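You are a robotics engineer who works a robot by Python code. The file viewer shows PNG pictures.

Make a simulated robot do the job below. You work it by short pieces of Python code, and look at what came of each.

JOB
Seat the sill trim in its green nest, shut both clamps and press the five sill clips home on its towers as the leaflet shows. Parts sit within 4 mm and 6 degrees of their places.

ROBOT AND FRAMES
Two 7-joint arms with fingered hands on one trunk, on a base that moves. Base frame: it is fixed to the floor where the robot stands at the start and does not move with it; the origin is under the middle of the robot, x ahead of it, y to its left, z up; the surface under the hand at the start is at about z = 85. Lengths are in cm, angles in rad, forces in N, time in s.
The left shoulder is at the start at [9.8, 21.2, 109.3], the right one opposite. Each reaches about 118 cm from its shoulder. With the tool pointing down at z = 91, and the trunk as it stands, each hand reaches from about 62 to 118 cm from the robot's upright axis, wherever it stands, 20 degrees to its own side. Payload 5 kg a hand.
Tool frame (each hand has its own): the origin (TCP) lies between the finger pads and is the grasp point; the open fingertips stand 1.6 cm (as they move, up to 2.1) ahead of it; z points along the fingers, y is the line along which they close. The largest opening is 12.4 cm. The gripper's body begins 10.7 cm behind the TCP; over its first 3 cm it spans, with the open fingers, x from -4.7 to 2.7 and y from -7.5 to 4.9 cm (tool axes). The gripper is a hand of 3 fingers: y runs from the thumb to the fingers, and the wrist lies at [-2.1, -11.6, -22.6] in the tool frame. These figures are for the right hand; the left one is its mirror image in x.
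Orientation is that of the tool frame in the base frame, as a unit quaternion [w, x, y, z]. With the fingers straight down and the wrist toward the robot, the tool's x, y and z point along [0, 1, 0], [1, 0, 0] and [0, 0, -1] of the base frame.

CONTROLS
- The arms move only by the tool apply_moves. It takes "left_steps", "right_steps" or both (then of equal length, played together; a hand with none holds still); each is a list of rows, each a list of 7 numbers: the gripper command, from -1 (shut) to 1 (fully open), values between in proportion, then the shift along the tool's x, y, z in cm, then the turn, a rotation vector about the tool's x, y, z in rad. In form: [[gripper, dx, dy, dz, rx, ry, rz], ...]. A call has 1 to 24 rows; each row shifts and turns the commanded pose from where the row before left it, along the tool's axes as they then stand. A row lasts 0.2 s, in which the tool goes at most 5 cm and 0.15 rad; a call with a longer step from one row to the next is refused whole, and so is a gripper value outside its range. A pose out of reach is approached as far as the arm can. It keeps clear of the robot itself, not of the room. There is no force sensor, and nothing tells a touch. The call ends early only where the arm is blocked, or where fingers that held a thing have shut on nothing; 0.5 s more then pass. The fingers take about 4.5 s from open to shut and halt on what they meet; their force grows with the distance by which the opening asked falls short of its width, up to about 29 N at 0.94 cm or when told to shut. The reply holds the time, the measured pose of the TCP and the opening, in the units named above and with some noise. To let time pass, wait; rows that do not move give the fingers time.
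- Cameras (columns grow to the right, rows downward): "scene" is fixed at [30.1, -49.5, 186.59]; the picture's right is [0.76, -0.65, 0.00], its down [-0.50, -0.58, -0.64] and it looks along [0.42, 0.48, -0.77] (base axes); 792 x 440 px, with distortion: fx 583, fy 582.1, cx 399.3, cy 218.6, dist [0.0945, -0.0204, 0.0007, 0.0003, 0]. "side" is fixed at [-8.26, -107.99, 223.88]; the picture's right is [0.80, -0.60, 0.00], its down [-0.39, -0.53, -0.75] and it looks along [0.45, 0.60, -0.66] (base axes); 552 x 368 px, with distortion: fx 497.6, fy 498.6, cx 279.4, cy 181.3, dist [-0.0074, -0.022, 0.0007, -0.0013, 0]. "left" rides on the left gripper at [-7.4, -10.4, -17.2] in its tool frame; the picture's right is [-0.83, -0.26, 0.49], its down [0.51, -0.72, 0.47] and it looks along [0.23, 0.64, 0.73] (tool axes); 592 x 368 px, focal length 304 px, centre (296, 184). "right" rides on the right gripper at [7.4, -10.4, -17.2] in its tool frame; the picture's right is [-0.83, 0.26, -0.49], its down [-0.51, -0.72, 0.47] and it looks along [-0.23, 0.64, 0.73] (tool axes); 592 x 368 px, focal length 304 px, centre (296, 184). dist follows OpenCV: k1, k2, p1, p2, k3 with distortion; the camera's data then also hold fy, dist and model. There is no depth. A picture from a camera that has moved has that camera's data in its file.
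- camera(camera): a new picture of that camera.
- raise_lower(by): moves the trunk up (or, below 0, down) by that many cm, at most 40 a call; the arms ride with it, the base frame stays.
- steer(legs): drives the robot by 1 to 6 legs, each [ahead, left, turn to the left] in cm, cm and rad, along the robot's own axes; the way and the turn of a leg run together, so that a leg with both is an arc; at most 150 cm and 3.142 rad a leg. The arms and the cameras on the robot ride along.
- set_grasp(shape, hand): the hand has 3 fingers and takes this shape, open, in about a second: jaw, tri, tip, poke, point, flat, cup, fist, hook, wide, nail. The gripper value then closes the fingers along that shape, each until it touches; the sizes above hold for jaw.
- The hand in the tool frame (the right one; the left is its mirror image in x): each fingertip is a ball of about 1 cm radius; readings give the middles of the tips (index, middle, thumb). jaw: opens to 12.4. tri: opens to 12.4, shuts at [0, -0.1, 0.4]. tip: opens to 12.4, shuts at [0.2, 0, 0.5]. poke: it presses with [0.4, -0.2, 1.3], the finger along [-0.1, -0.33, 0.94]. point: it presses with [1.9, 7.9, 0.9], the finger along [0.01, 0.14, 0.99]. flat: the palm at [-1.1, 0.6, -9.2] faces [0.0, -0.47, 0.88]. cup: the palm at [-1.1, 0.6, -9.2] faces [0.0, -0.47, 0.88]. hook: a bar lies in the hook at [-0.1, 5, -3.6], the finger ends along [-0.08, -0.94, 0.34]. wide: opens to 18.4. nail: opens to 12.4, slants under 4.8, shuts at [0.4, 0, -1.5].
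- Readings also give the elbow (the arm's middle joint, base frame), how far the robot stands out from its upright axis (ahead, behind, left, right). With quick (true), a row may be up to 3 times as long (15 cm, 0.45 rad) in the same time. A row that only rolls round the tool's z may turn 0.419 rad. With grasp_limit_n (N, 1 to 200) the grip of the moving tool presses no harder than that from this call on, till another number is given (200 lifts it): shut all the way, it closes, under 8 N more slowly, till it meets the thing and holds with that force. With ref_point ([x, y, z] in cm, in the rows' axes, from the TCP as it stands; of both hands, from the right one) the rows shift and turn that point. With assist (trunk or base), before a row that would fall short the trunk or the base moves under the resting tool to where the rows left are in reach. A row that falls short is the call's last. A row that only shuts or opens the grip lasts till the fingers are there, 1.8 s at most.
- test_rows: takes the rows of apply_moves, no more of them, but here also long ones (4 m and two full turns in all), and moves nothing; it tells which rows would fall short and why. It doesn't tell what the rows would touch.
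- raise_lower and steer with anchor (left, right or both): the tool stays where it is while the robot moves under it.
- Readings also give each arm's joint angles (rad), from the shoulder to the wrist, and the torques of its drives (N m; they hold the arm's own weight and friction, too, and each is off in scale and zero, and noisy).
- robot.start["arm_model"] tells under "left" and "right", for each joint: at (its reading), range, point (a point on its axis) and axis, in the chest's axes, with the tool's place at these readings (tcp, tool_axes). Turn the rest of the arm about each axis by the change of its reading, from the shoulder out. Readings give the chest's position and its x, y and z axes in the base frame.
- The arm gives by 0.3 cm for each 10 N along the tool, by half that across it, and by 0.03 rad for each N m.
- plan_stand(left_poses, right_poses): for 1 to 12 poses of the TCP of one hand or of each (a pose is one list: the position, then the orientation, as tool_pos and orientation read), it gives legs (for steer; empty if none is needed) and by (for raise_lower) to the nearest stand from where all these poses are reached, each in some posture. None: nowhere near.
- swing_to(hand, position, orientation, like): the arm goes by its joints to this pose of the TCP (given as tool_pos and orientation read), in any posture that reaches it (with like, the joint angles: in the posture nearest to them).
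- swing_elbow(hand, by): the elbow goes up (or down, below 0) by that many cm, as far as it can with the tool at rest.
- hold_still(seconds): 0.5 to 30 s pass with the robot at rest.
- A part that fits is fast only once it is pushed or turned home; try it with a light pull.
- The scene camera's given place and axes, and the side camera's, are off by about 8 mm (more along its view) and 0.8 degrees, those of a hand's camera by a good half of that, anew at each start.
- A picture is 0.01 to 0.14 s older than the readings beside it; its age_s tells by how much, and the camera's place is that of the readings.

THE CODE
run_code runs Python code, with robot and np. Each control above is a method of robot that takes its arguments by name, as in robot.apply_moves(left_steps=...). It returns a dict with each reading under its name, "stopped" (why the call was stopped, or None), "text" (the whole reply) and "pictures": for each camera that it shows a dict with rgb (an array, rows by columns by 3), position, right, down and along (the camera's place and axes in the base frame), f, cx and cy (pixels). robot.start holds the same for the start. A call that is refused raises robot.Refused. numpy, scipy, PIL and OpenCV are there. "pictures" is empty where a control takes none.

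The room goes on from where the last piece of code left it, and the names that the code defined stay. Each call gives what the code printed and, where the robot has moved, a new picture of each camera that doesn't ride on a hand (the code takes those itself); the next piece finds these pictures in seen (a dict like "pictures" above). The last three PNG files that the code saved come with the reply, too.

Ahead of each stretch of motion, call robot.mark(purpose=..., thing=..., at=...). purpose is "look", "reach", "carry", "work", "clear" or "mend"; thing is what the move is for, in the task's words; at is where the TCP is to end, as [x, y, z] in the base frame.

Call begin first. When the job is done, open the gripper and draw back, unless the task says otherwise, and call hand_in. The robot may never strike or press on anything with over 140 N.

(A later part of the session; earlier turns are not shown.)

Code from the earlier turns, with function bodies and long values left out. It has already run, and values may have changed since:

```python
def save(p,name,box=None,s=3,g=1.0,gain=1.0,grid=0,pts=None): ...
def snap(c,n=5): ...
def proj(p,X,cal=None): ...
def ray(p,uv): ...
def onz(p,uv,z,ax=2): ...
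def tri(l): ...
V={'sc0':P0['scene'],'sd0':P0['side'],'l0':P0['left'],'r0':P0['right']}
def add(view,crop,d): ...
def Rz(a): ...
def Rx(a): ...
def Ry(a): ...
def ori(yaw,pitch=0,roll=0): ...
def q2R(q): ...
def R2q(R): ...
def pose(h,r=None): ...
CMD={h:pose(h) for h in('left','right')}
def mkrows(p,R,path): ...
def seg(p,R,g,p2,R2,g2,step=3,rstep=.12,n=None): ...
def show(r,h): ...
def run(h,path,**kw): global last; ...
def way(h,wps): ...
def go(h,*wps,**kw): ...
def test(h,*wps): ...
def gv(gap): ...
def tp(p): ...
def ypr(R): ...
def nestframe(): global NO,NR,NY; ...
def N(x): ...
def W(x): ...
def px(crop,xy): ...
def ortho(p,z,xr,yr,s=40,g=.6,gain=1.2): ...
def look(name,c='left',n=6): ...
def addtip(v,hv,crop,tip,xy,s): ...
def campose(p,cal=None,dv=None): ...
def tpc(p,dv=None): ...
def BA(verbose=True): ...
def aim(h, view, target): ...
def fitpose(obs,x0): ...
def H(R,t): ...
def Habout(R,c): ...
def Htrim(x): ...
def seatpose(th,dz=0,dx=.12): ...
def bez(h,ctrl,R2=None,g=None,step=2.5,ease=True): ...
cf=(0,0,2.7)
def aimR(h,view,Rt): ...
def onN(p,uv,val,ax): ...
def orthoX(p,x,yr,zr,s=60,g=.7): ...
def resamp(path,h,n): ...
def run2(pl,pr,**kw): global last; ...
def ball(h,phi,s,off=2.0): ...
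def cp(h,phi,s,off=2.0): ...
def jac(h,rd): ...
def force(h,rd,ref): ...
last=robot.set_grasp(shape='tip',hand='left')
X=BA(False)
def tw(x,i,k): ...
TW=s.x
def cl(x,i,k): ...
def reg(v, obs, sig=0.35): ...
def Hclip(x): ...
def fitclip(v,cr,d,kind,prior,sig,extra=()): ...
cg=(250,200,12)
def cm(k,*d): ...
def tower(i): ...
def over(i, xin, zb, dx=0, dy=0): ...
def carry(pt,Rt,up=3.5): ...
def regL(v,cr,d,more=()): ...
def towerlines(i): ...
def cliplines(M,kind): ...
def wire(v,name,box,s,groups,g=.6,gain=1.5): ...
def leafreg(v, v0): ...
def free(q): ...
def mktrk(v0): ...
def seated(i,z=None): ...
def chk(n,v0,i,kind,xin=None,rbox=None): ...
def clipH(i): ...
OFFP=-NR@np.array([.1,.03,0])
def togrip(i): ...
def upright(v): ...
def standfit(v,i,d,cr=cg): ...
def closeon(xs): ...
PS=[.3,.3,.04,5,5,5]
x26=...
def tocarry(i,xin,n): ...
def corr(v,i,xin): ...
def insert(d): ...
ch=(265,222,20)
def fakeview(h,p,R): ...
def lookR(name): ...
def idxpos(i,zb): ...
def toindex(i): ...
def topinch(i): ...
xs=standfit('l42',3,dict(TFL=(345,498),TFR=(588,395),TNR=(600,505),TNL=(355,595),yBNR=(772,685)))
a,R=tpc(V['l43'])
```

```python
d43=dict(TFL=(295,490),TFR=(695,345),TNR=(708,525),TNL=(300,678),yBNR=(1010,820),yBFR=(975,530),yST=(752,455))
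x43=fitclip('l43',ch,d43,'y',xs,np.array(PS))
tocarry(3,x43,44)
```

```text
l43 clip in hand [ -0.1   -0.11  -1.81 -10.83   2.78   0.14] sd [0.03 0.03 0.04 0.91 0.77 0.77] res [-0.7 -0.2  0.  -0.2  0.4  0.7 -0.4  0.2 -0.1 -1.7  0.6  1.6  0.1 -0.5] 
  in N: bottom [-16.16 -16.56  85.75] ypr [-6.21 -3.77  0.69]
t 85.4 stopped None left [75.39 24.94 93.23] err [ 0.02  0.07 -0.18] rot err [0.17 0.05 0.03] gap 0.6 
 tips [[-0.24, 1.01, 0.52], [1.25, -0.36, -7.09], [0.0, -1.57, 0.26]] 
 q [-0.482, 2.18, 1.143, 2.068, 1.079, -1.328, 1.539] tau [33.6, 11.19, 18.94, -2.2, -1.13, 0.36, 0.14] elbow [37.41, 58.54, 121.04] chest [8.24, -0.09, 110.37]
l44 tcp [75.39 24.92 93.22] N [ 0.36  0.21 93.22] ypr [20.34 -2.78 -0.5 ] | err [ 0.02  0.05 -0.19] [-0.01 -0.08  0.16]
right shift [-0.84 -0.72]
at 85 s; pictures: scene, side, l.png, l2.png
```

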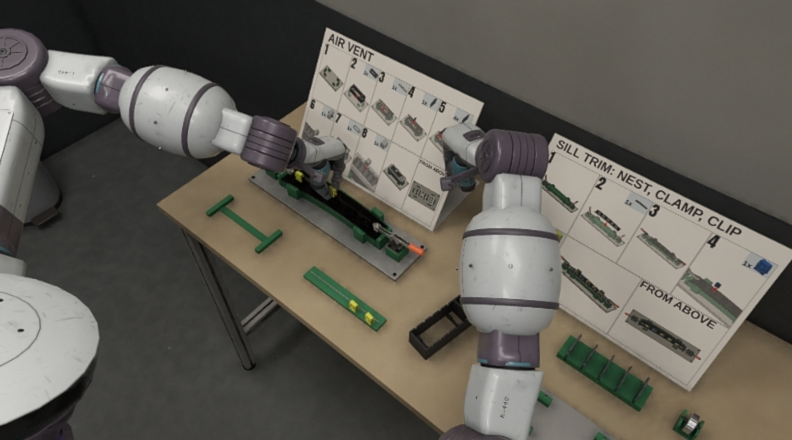

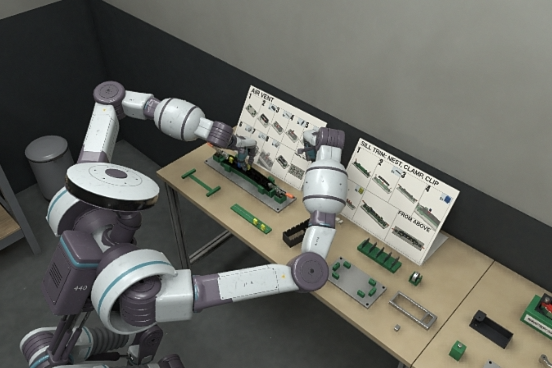

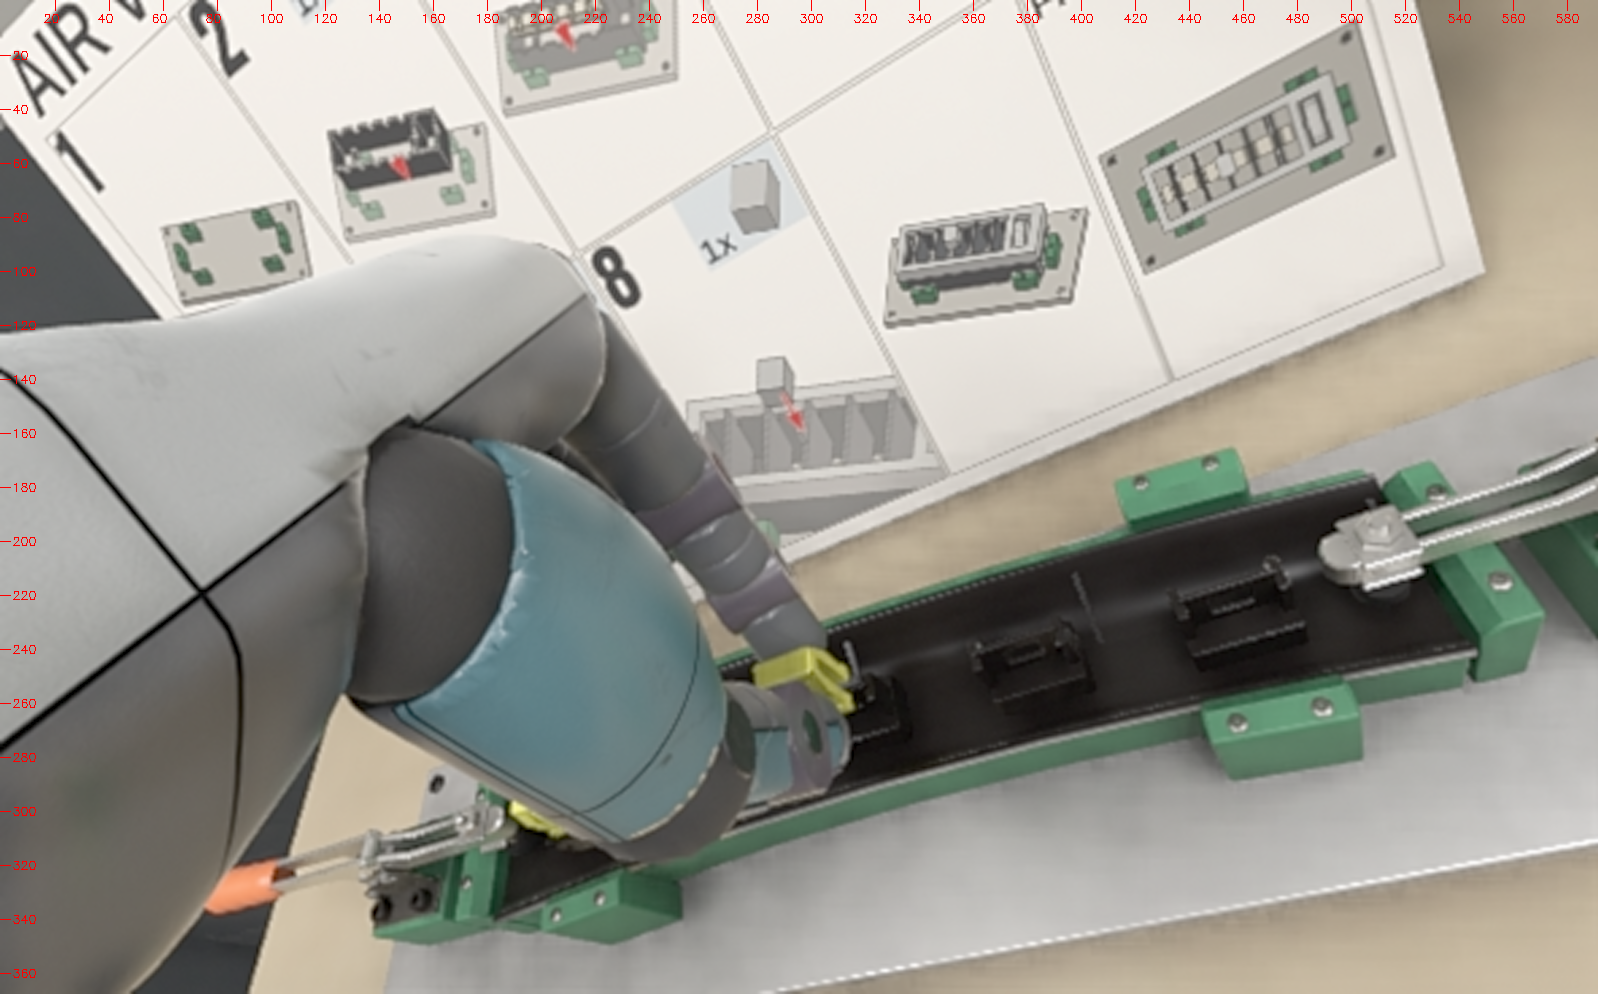

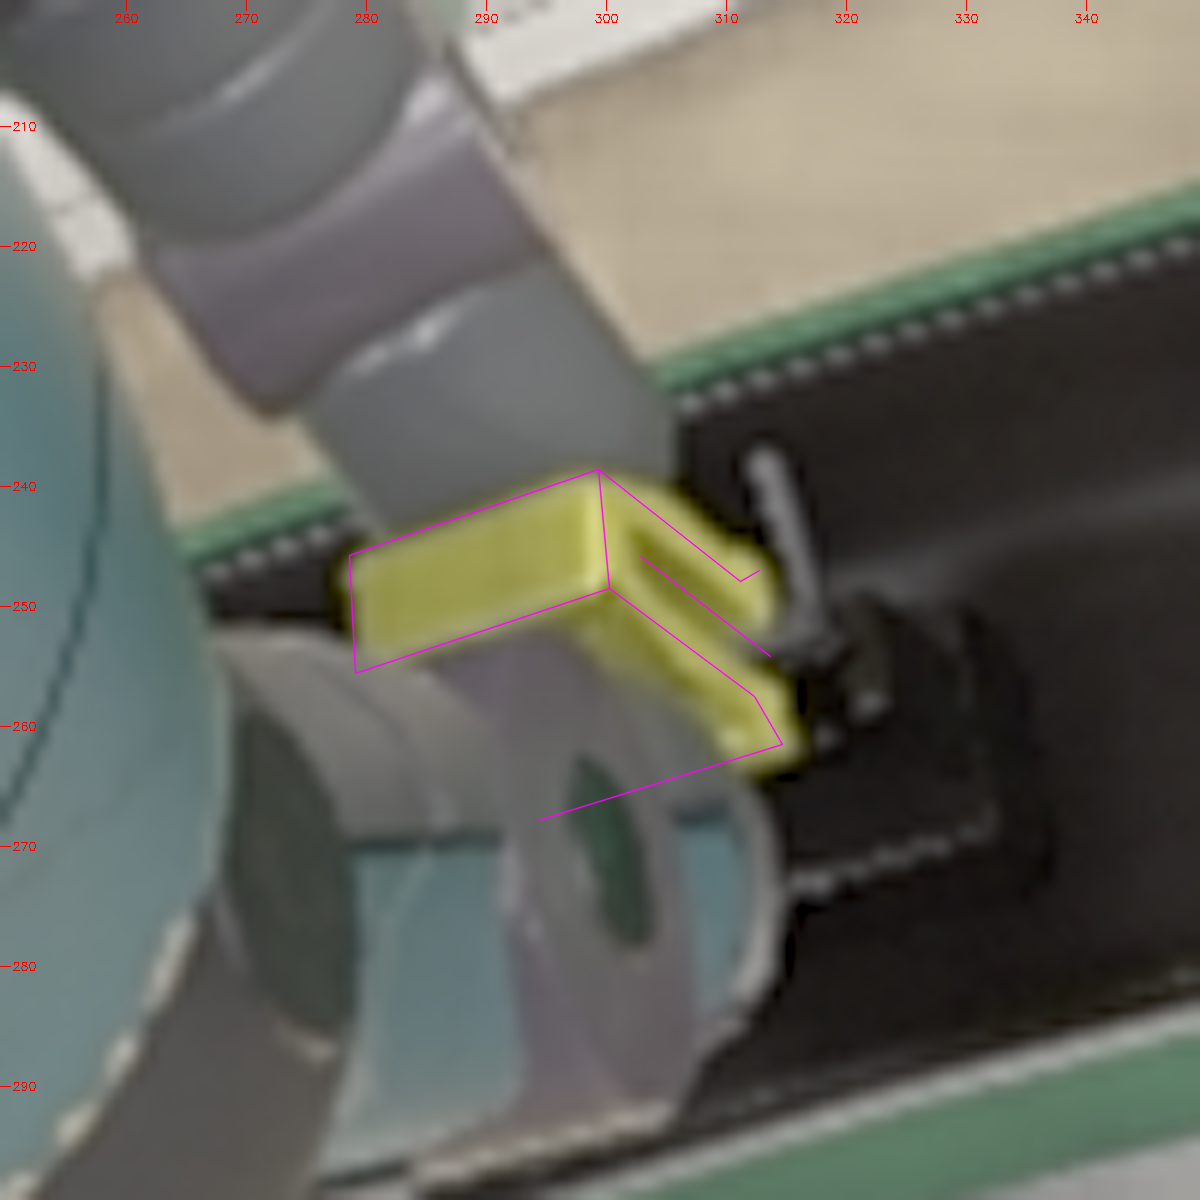

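```python
def lm(v):
    o={}
    for k in X:
        uv=(proj(V[v],X[k])+.5)*2.7
        if 0<uv[0]<1598 and 0<uv[1]<994:o[k]=tuple(int(u) for u in uv)
    for i in range(1,6):
        for s in('NL','NR'):
            uv=(proj(V[v],W(tw(TW,i,s)))+.5)*2.7
            if 0<uv[0]<1598 and 0<uv[1]<994:o[f'T{i}{s}']=tuple(int(u) for u in uv)
    print(o)
lm('l44')
def rv(n,i,xin,w=57):
    a,R=tpc(V[f'l{n}']);M=H(R,a)@Hclip(xin)
    c=proj(V[f'r{n}'],W(tower(i))).astype(int);x0=max(0,c[0]-w//2);y0=max(0,c[1]-int(w*.62));s=1026//w
    wire(f'r{n}','r.png',(x0,y0,x0+w,y0+w),s,[towerlines(i),cliplines(M,'y')],gain=1.1)
    save(V[f'r{n}'],'r0.png',box=(x0,y0,x0+w,y0+w),s=s,g=.55,gain=1.3)
    return (x0,y0,s)
cr=rv(44,3,x43,68);print(cr)
save(V['l44'],'l.png',box=(265,222,325,282),s=20,g=.6)
```

```text
{'hL': (158, 841), 'padL': (334, 815), 'lfL': (464, 700), 'lfR': (1484, 274), 'bLn': (493, 931), 'g1b': (681, 921), 'g2b': (1364, 762), 'e1': (465, 887), 'e2': (479, 799), 'g1a': (555, 918), 'g1c': (598, 902), 'B': (435, 787), 'g2a': (1237, 727), 'g2c': (1322, 710), 'g3a': (1140, 486), 'g3c': (1210, 465), 'g4a': (552, 696), 'g4c': (590, 680), 'e3': (1501, 584), 'e4': (1437, 496), 'g2d': (1232, 785), 'nRN': (1470, 651), 'g1d': (611, 948), 'nLF': (510, 751), 'nLN': (514, 917), 'lf1': (531, 557), 'lf2': (540, 643), 'lf3': (483, 590), 'T1NL': (547, 847), 'T1NR': (607, 831), 'T1rL': (523, 824), 'T1rR': (578, 808), 'T2NL': (671, 801), 'T2NR': (739, 781), 'T2rL': (648, 775), 'T2rR': (709, 756), 'T4NL': (992, 706), 'T4NR': (1086, 678), 'T4rL': (978, 672), 'T4rR': (1060, 647), 'T5NL': (1192, 659), 'T5NR': (1304, 627), 'T5rL': (1182, 620), 'T5rR': (1285, 589), 'T3NL': (818, 753), 'T3NR': (897, 730), 'T3rL': (798, 724), 'T3rR': (869, 702)}
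(np.int64(65), np.int64(80), 15)
at 85 s; pictures: r.png, r0.png, l.png
```

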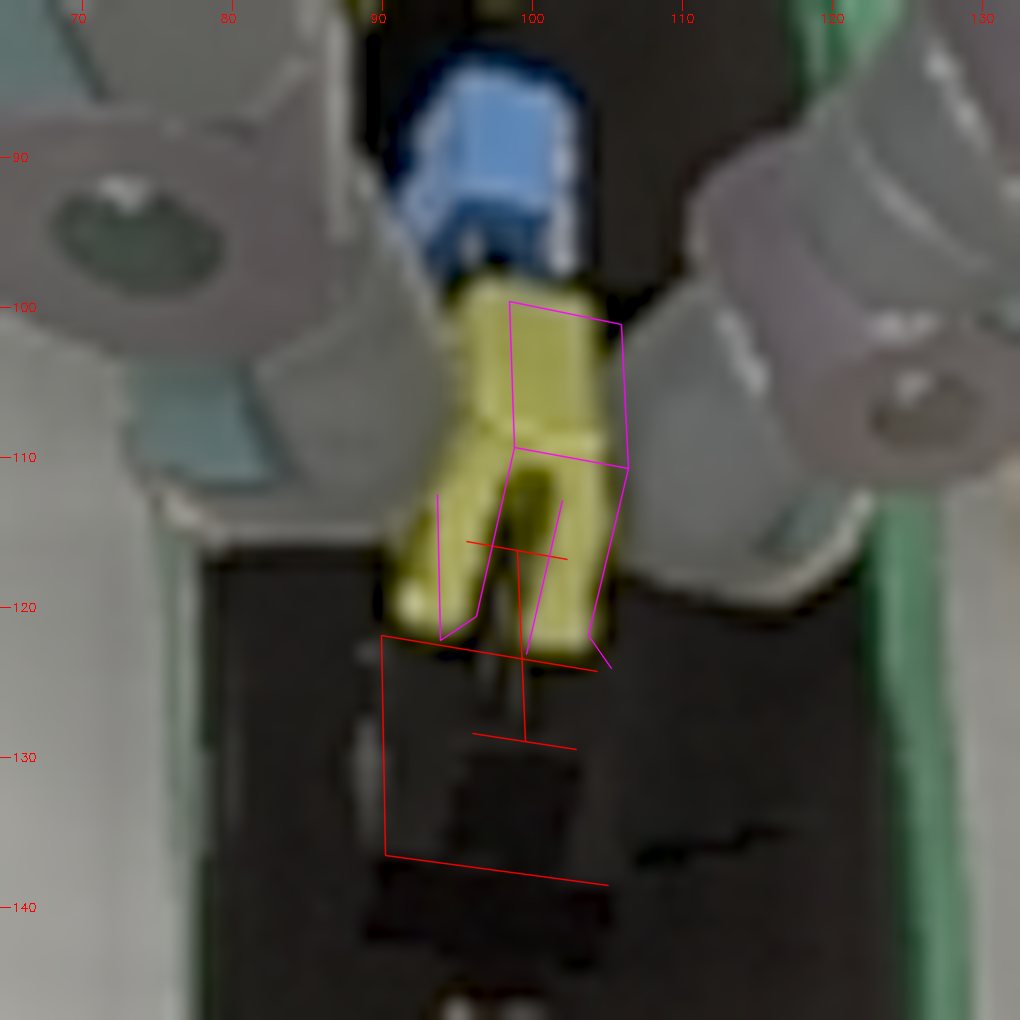

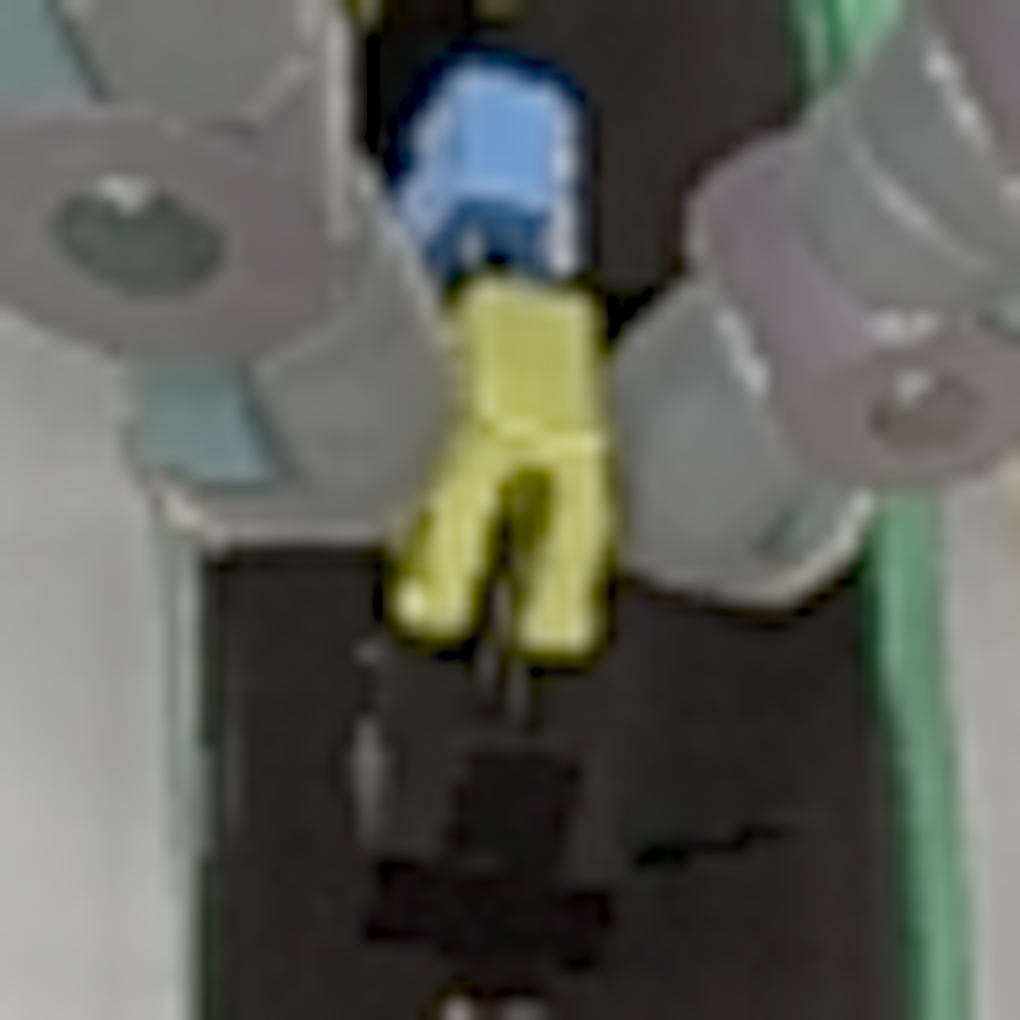

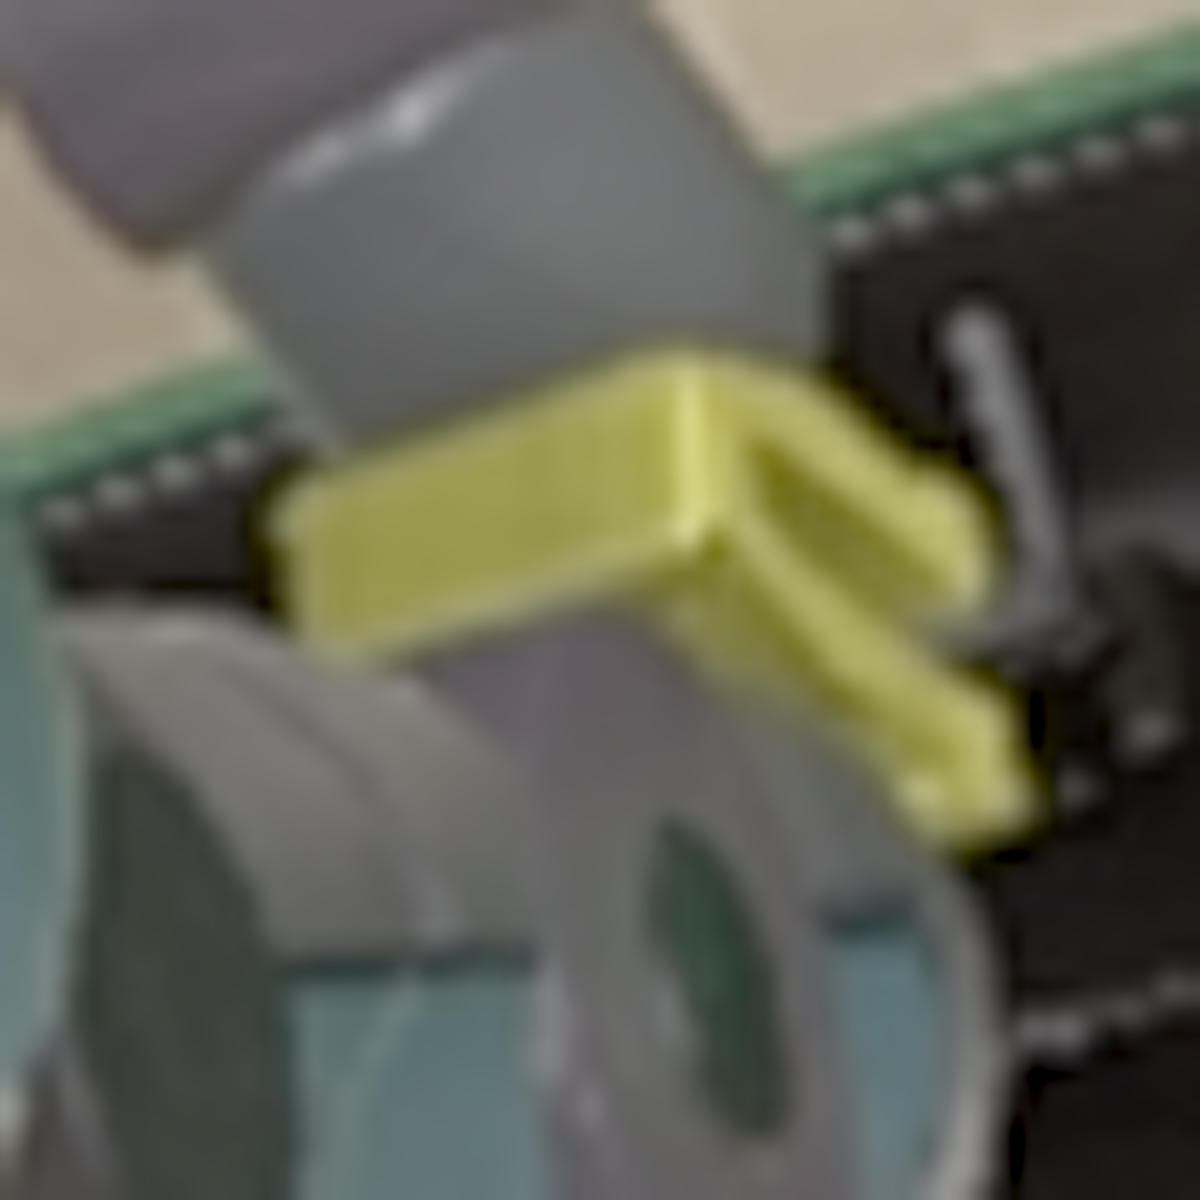

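```python
regL('l44',cf,dict(e1=(466,884),g1a=(556,915),g1c=(600,899),g1b=(682,918),g1d=(611,944),B=(436,783),g2a=(1238,722),g2c=(1322,706),g2b=(1363,758),g2d=(1233,780),g3a=(1141,483),g3c=(1211,463),e3=(1500,581),e4=(1436,493),lfR=(1485,272),T4NL=(992,701),T4NR=(1086,675),T5NL=(1193,655),T5NR=(1304,624)),[(cg,dict(T3NR=(990,825)))])
mktrk('l44')
d44=dict(TFL=(290,490),TFR=(697,345),TNR=(708,528),TNL=(302,678),yBNR=(1035,825),yBFR=(975,500),yST=(752,458))
x44=fitclip('l44',ch,d44,'y',x43,np.array([.3,.3,.3,5,5,5]),extra=[('r44',cr,dict(MR=(495,647),SR=(533,468),TFR=(603,440),TNR=(483,425),TNL=(478,283),TFL=(592,295)))])
d=corr('l44',3,x44)
cr=rv(44,3,x44,68)
a,R=tpc(V['l44']);M=H(R,a)@Hclip(x44)
wire('l44','l.png',(270,220,345,285),16,[towerlines(3),cliplines(M,'y')],gain=1.3)
```

```text
reg l44 [-0.1   0.02 -0.01] [-0.03  0.03  0.04] res px [ 0.  -0.2  0.1 -0.1 -0.1 -0.4 -0.1 -0.2  0.2  0.1 -0.1  0.4 -0.2  0.2 -0.1  0.1  0.3  0.1 -0.4  0.3 -0.1 -0.2 -0.1 -0.3  0.1 -0.1  0.3 -0.1 -0.4  0.1  0.4
  0.5  0.1 -0.2 -0.2  0.3  0.1 -0.3  0.1  0.2] 
  tcp N [ 0.26  0.25 93.21] ypr [10.88 -2.73 -0.51]
l44 clip in hand [ -0.2   -0.25  -1.58 -11.27   1.34  -0.94] sd [0.03 0.02 0.04 0.76 0.68 0.71] res [-0.5 -0.2 -0.1 -0.2  0.4  0.8 -0.6  0.4 -0.7 -2.4  1.1  2.3  0.2 -0.8  0.3 -0.3 -0.1  0.4 -0.3  0.2 -0.1 -0.1 -0.  -0.1 -0.1  0.4] 
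  in N: bottom [ 0.19 -0.03 91.63] ypr [-0.41 -1.44 -0.91]
to blade top [ 0.26  0.11 -0.86] clip ypr [-0.41 -1.44 -0.91]
at 85 s; pictures: r.png, r0.png, l.png
```

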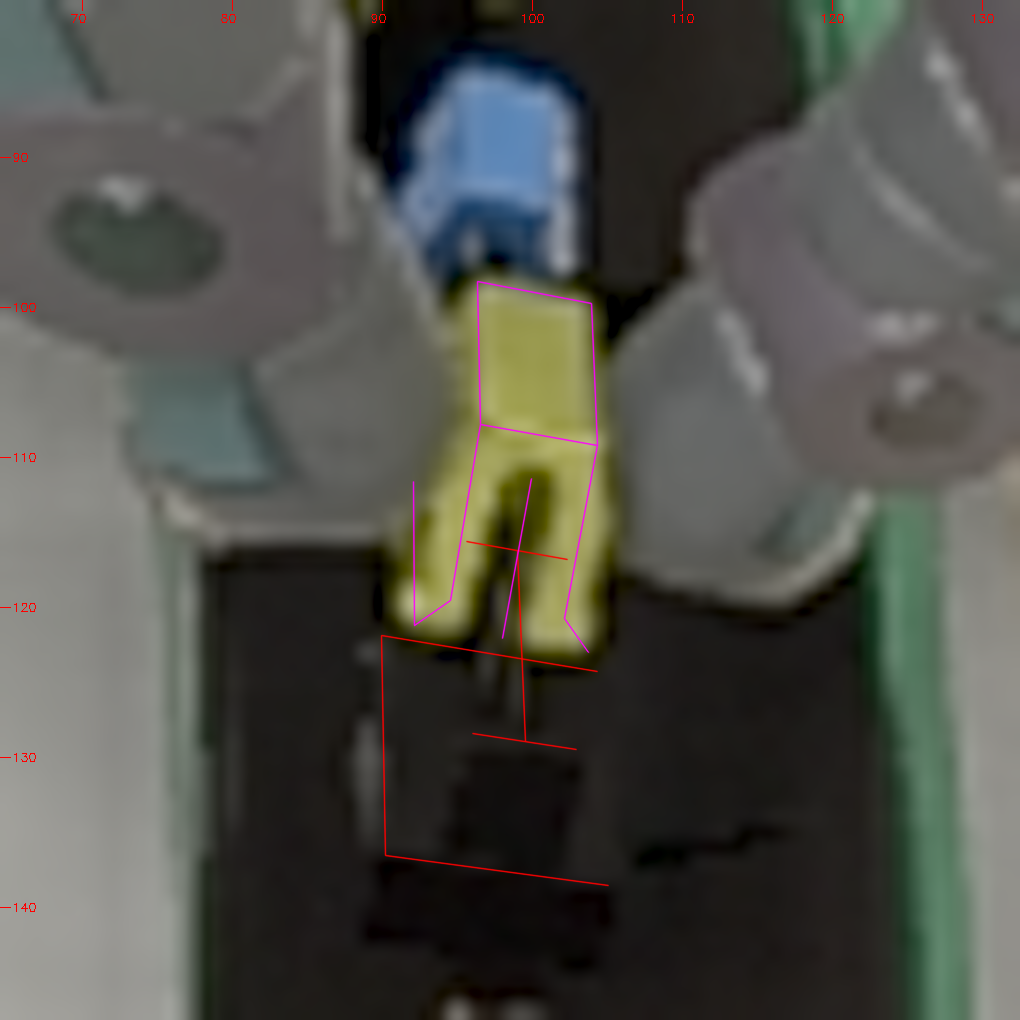

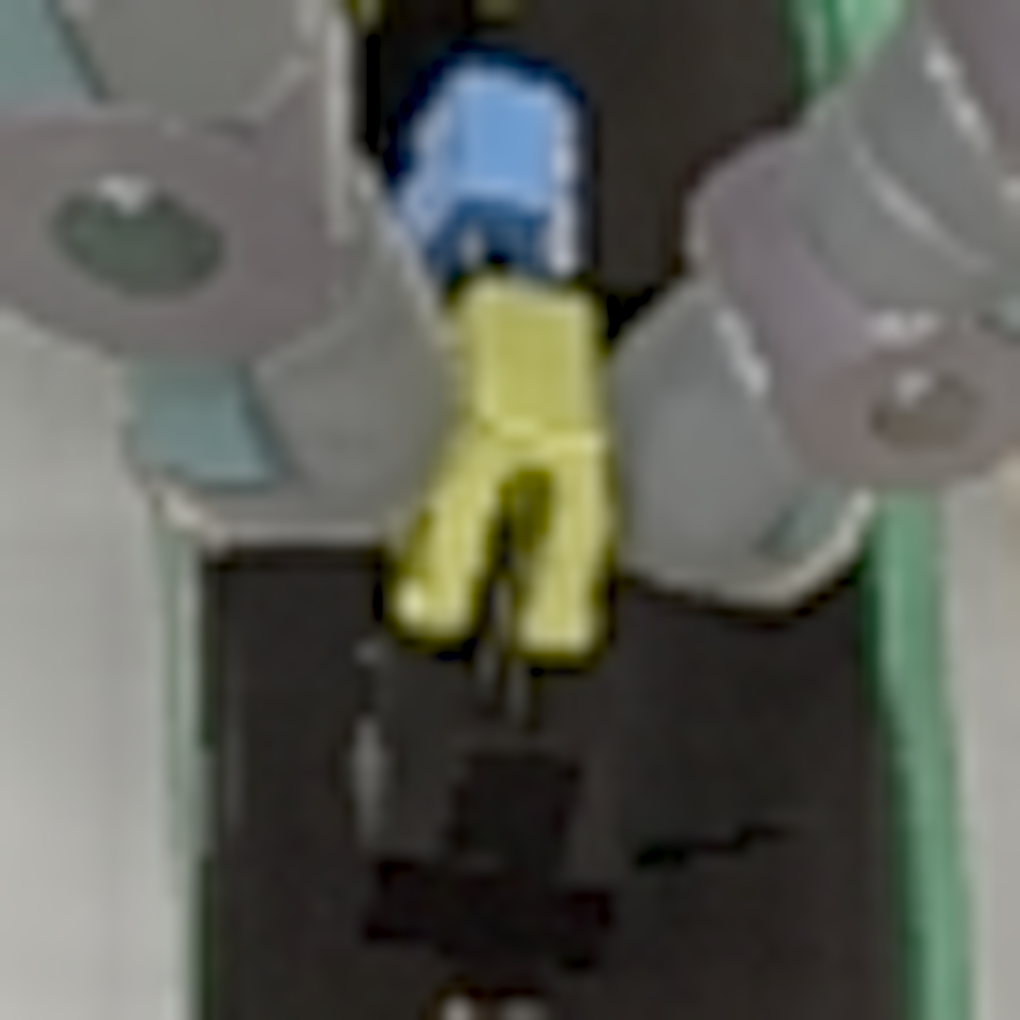

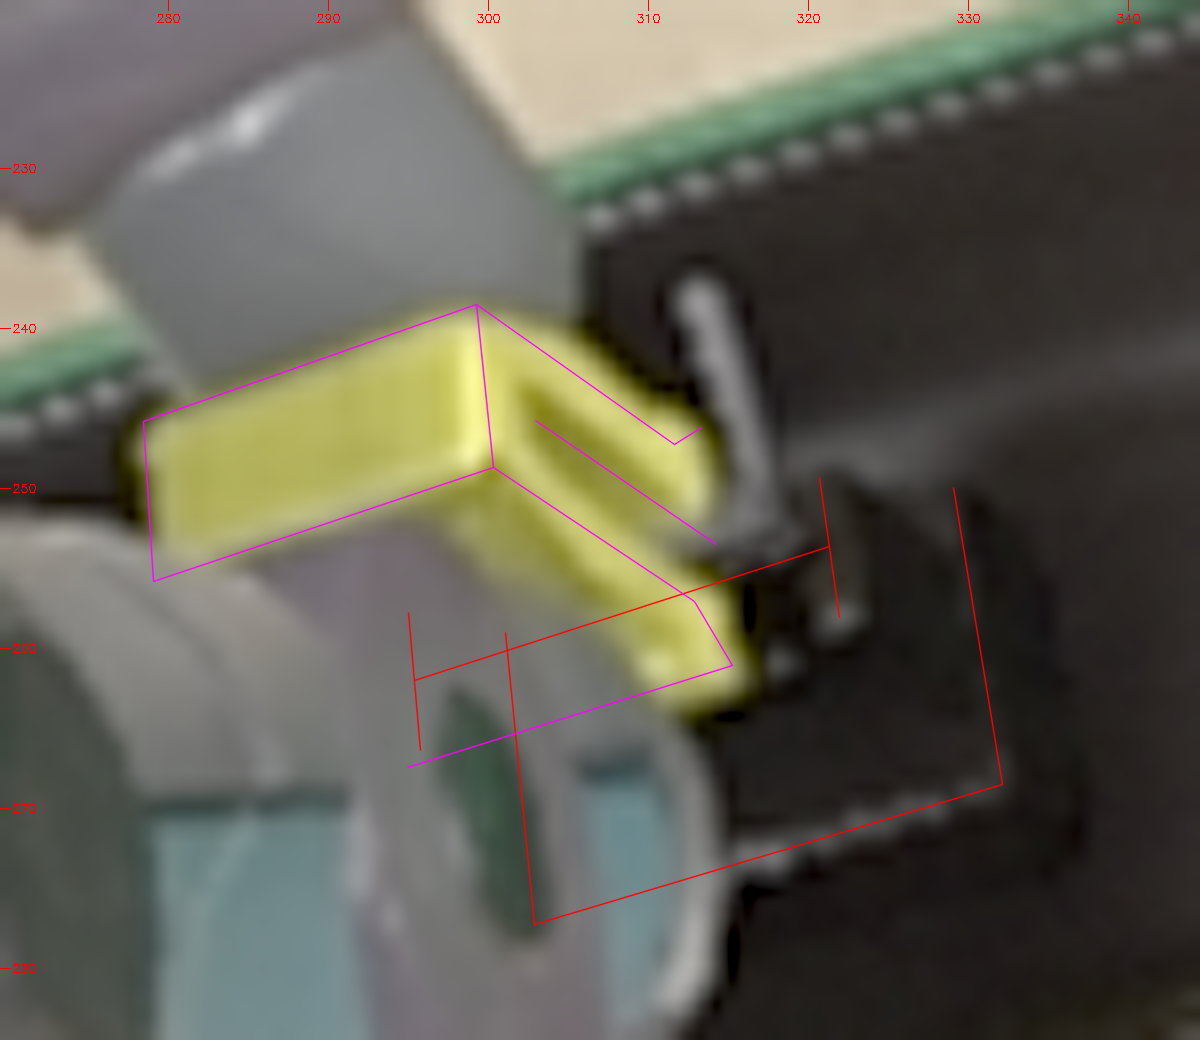

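```python
r=go('left',dict(p=CMD['left'][0]+NR@(d+[.02,.02,.08]),n=2))
ref=last
chk(45,'l44',3,'y',x44)
```

```text
t 86.1 stopped None left [75.59 25.   92.54] err [-0.04 -0.04 -0.09] rot err [ 0.1  -0.04  0.02] gap 0.6 
 tips [[-0.24, 1.01, 0.52], [1.25, -0.36, -7.09], [0.0, -1.57, 0.26]] 
 q [-0.49, 2.182, 1.136, 2.065, 1.066, -1.319, 1.545] tau [33.71, 11.35, 18.98, -2.43, -1.18, 0.51, 0.06] elbow [37.06, 58.49, 121.08] chest [8.22, -0.1, 110.37]
l45 tcp [75.55 25.07 92.5 ] N [ 0.54  0.34 92.5 ] ypr [20.35 -2.84 -0.49] | err [-0.08  0.03 -0.13] [-0.   -0.14  0.17]
right shift [-0.6  -0.78]
trk l45 108 rms 0.07 tcp N [ 0.53  0.28 92.55] ypr [10.91 -2.87 -0.52] true-cmd [-0.08 -0.01 -0.09]
F [0. 0. 0.]
clip bottom if unslipped [ 0.46  0.01 90.96] tower [ 0.45  0.07 90.77]
at 86 s; pictures: scene, side, c45.png
```

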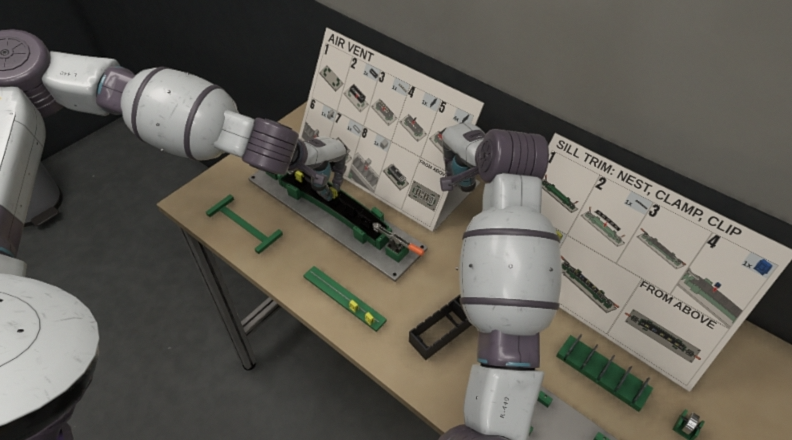

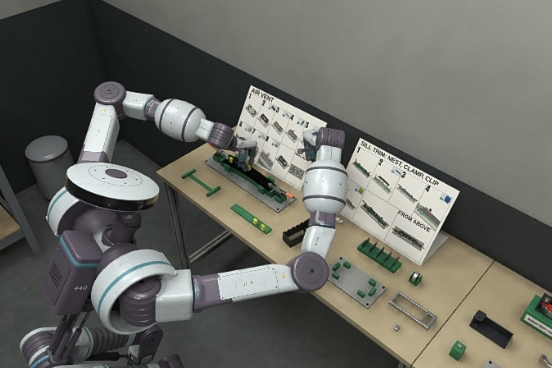

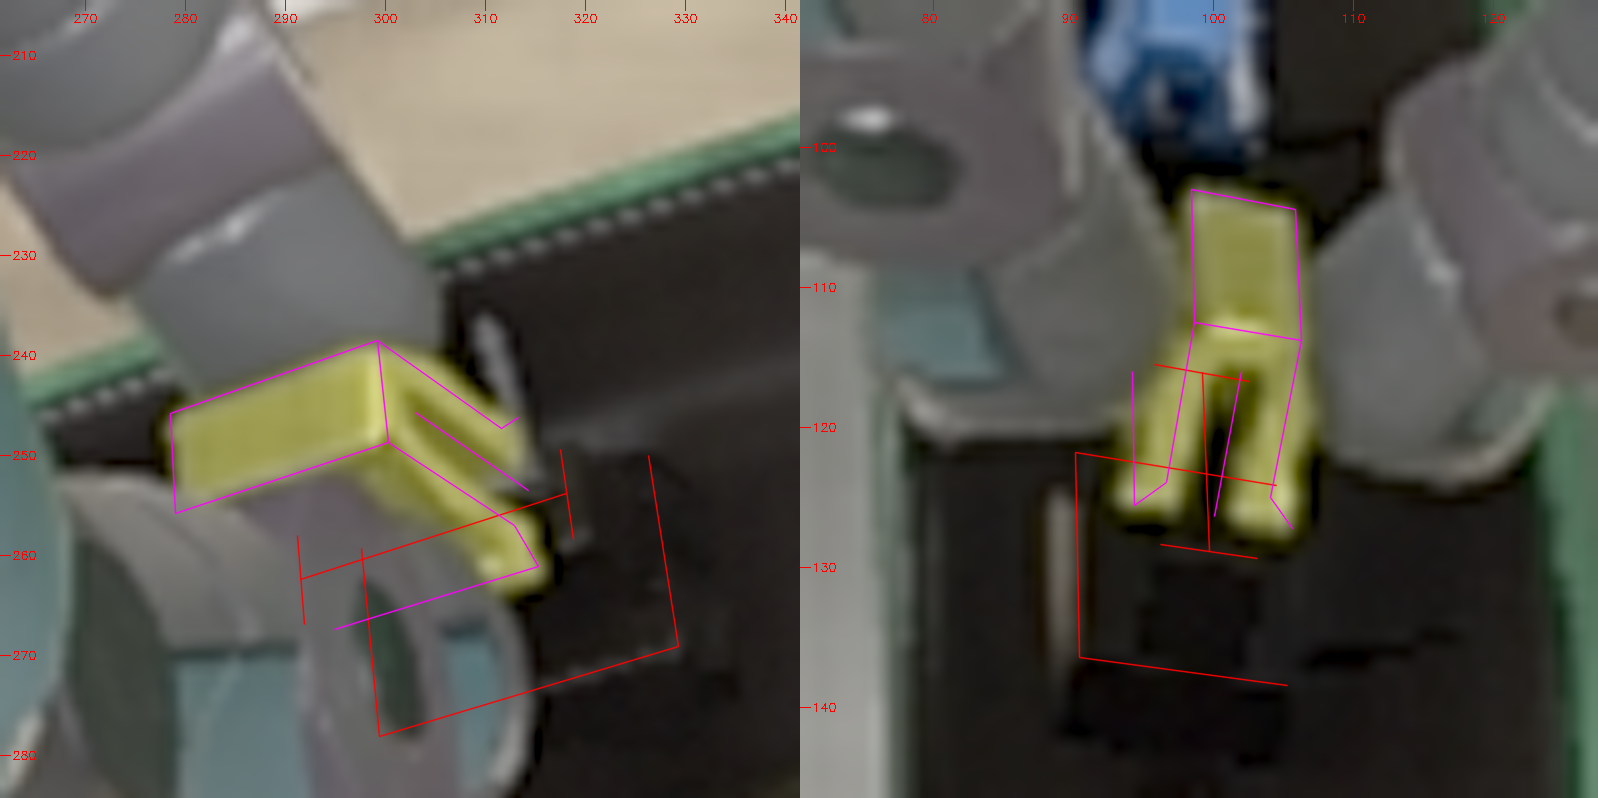

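```python
p=CMD['left'][0]
r=go('left',dict(p=p+NR@np.array([0,.09,-.1]),n=1),dict(p=p+NR@np.array([0,.09,-.65]),n=2))
chk(46,'l44',3,'y',x44)
```

```text
t 87.0 stopped None left [75.75 25.17 91.99] err [0.14 0.04 0.01] rot err [ 0.1  -0.04  0.02] gap 0.6 
 tips [[-0.24, 1.01, 0.52], [1.22, -0.33, -7.12], [0.0, -1.57, 0.26]] 
 q [-0.496, 2.182, 1.129, 2.063, 1.056, -1.311, 1.55] tau [33.64, 11.25, 18.59, -2.75, -1.11, 0.37, 0.18] elbow [37.62, 58.2, 120.82] chest [8.21, -0.1, 110.37]
l46 tcp [75.57 25.15 91.95] N [ 0.57  0.41 91.95] ypr [20.43 -2.83 -0.56] | err [-0.05  0.02 -0.03] [ 0.08 -0.13  0.1 ]
right shift [-0.55 -0.69]
trk l46 106 rms 0.06 tcp N [ 0.64  0.35 91.97] ypr [10.9  -2.91 -0.53] true-cmd [ 0.02 -0.04 -0.01]
F [-0.47 -0.23  0.65]
clip bottom if unslipped [ 0.56  0.07 90.39] tower [ 0.45  0.07 90.77]
at 87 s; pictures: scene, side, c46.png
```

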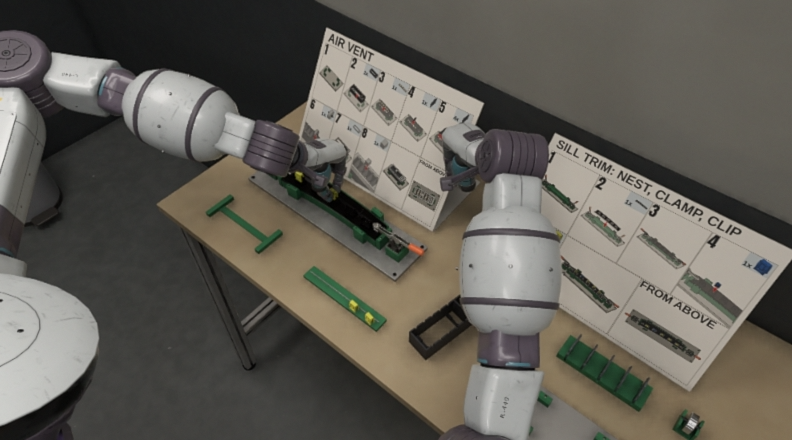

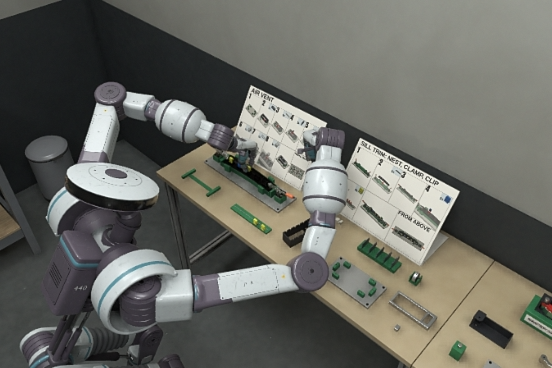

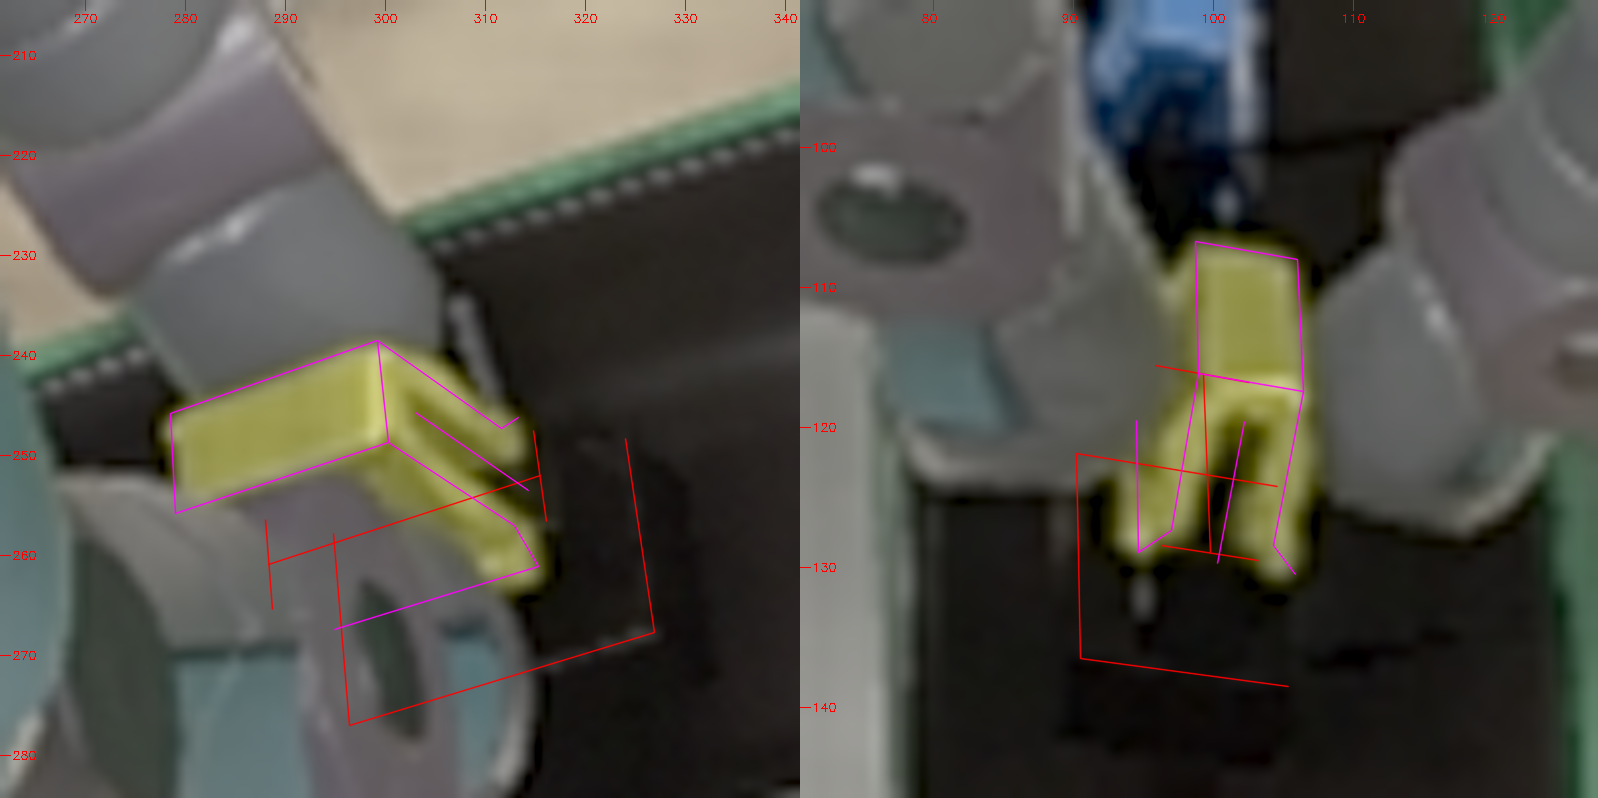

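```python
p=CMD['left'][0]
robot.mark(purpose='work',thing='yellow sill clip',at=(p+[0,0,-.9]).tolist())
r=go('left',dict(p=p+NR@np.array([-.08,.02,-.8]),n=2),dict(p=p+NR@np.array([-.1,.02,-1.5]),n=3))
chk(47,'l44',3,'y',x44)
```

```text
t 88.4 stopped None left [75.75 25.06 91.15] err [ 0.24 -0.07  0.67] rot err [ 0.09 -0.46  0.02] gap 0.6 
 tips [[-0.24, 1.01, 0.52], [1.22, -0.33, -7.12], [0.0, -1.57, 0.26]] 
 q [-0.525, 2.178, 1.14, 2.066, 1.03, -1.311, 1.559] tau [27.07, 10.17, 13.54, -1.28, 0.27, 0.08, -0.2] elbow [37.85, 58.67, 120.31] chest [8.13, -0.06, 110.5]
l47 tcp [75.48 25.1  91.08] N [ 0.47  0.38 91.08] ypr [20.47 -3.16 -0.7 ] | err [-0.04 -0.03  0.6 ] [ 0.12 -0.46 -0.04]
right shift [ 0.18 -0.46]
trk l47 101 rms 0.1 tcp N [ 0.58  0.33 91.04] ypr [10.86 -3.26 -0.63] true-cmd [ 0.07 -0.07  0.56]
F [ 1.31 -0.92  9.94]
clip bottom if unslipped [ 0.52  0.05 89.46] tower [ 0.45  0.07 90.77]
at 88 s; pictures: scene, side, c47.png
```

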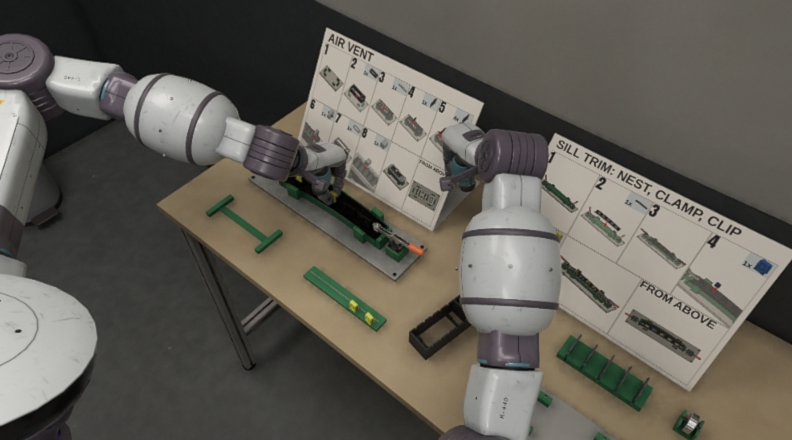

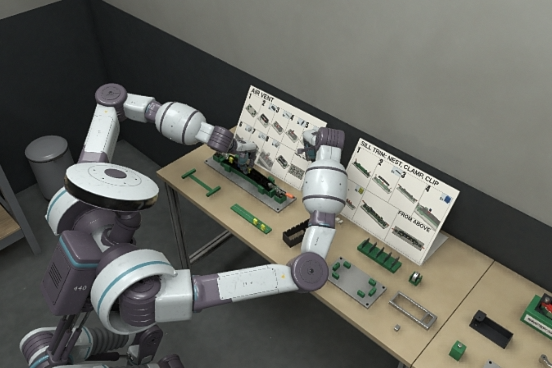

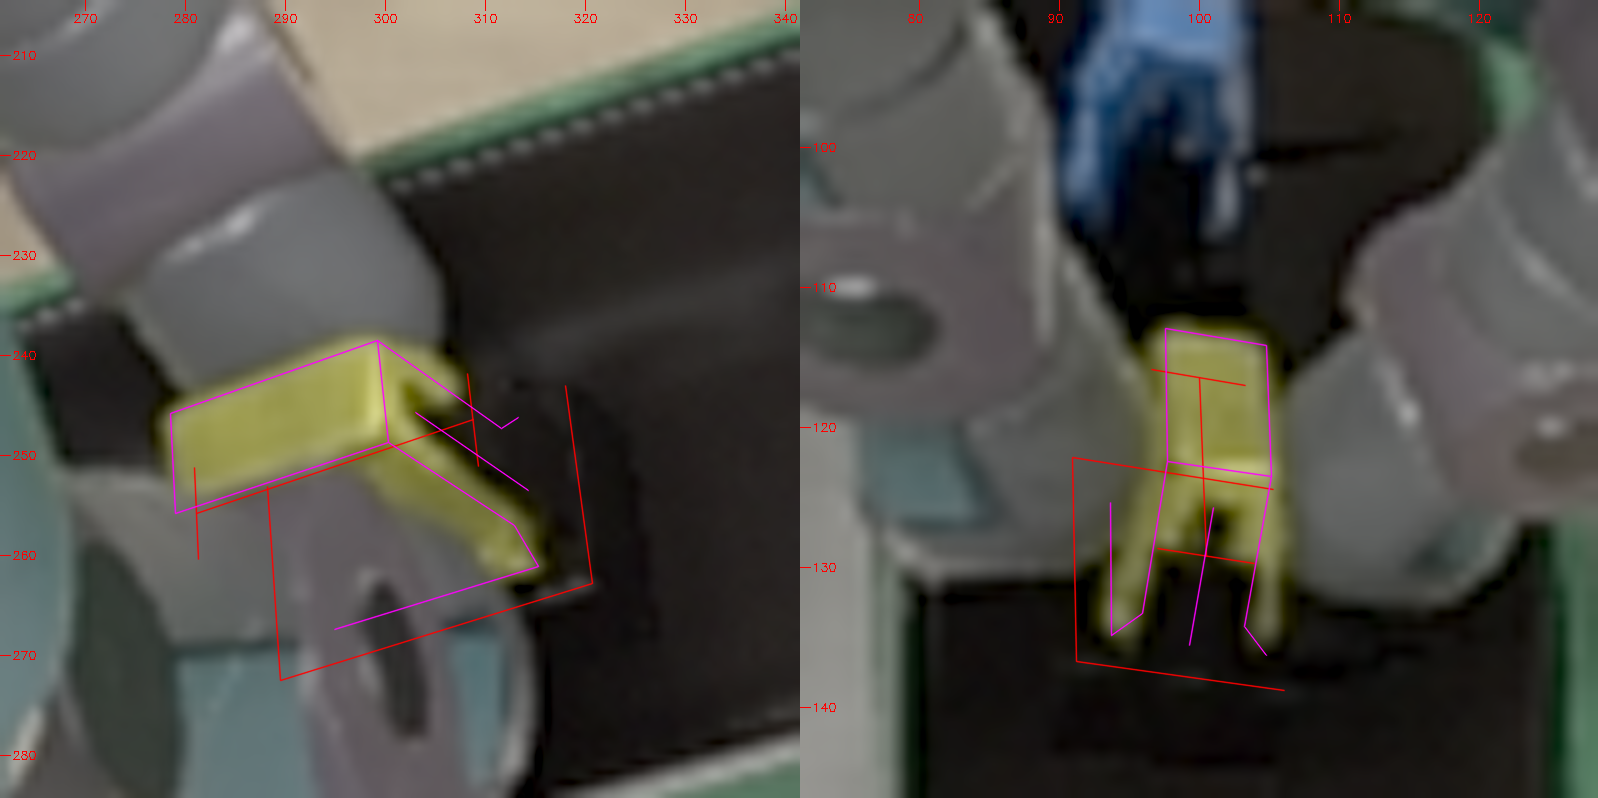

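```python
p=CMD['left'][0]
r=go('left',dict(p=p+[0,0,-.35],n=2))
look('l48');leafreg('l48','l44');print('F',force('left',last,ref))
zt=tpc(V['l48'])[0][2]
r=go('left',dict(p=np.r_[p[:2],zt+.4],n=3))
chk(49,'l44',3,'y',x44)
```

```text
t 89.0 stopped None left [75.64 25.17 90.73] err [0.13 0.04 0.6 ] rot err [ 0.09 -0.46  0.02] gap 0.6 
 tips [[-0.24, 1.01, 0.52], [1.22, -0.33, -7.12], [0.0, -1.57, 0.26]] 
 q [-0.529, 2.178, 1.136, 2.068, 1.025, -1.306, 1.562] tau [25.58, 9.77, 11.3, 0.01, 0.15, 0.06, -0.17] elbow [37.8, 58.38, 119.93] chest [8.12, -0.1, 110.5]
l48 tcp [75.61 25.15 90.78] N [ 0.61  0.41 90.78] ypr [20.35 -3.16 -0.79] | err [0.1  0.02 0.65] [-0.01 -0.46 -0.13]
trk l48 98 rms 0.11 tcp N [ 0.59  0.33 90.75] ypr [10.83 -3.3  -0.64] true-cmd [ 0.07 -0.08  0.62]
F [ 0.59 -0.76 12.51]
t 89.9 stopped None left [75.74 25.03 90.99] err [ 0.23 -0.1  -0.16] rot err [ 0.1  -0.04  0.02] gap 0.56 
 tips [[-0.24, 1.01, 0.52], [1.22, -0.33, -7.12], [0.0, -1.57, 0.26]] 
 q [-0.52, 2.178, 1.136, 2.068, 1.035, -1.311, 1.559] tau [35.98, 9.9, 20.52, -2.93, -1.45, -0.02, 0.05] elbow [37.9, 58.69, 120.33] chest [8.11, 0.02, 110.47]
l49 tcp [75.59 25.1  91.03] N [ 0.59  0.36 91.03] ypr [20.36 -2.9  -0.51] | err [ 0.08 -0.03 -0.12] [ 0.01 -0.2   0.15]
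right shift [-1.17 -1.  ]
trk l49 98 rms 0.1 tcp N [ 0.59  0.35 90.9 ] ypr [10.85 -2.98 -0.48] true-cmd [ 0.08 -0.05 -0.25]
F [ 1.44 -2.16 -4.15]
clip bottom if unslipped [ 0.52  0.08 89.31] tower [ 0.45  0.07 90.77]
at 90 s; pictures: scene, side, c49.png
```

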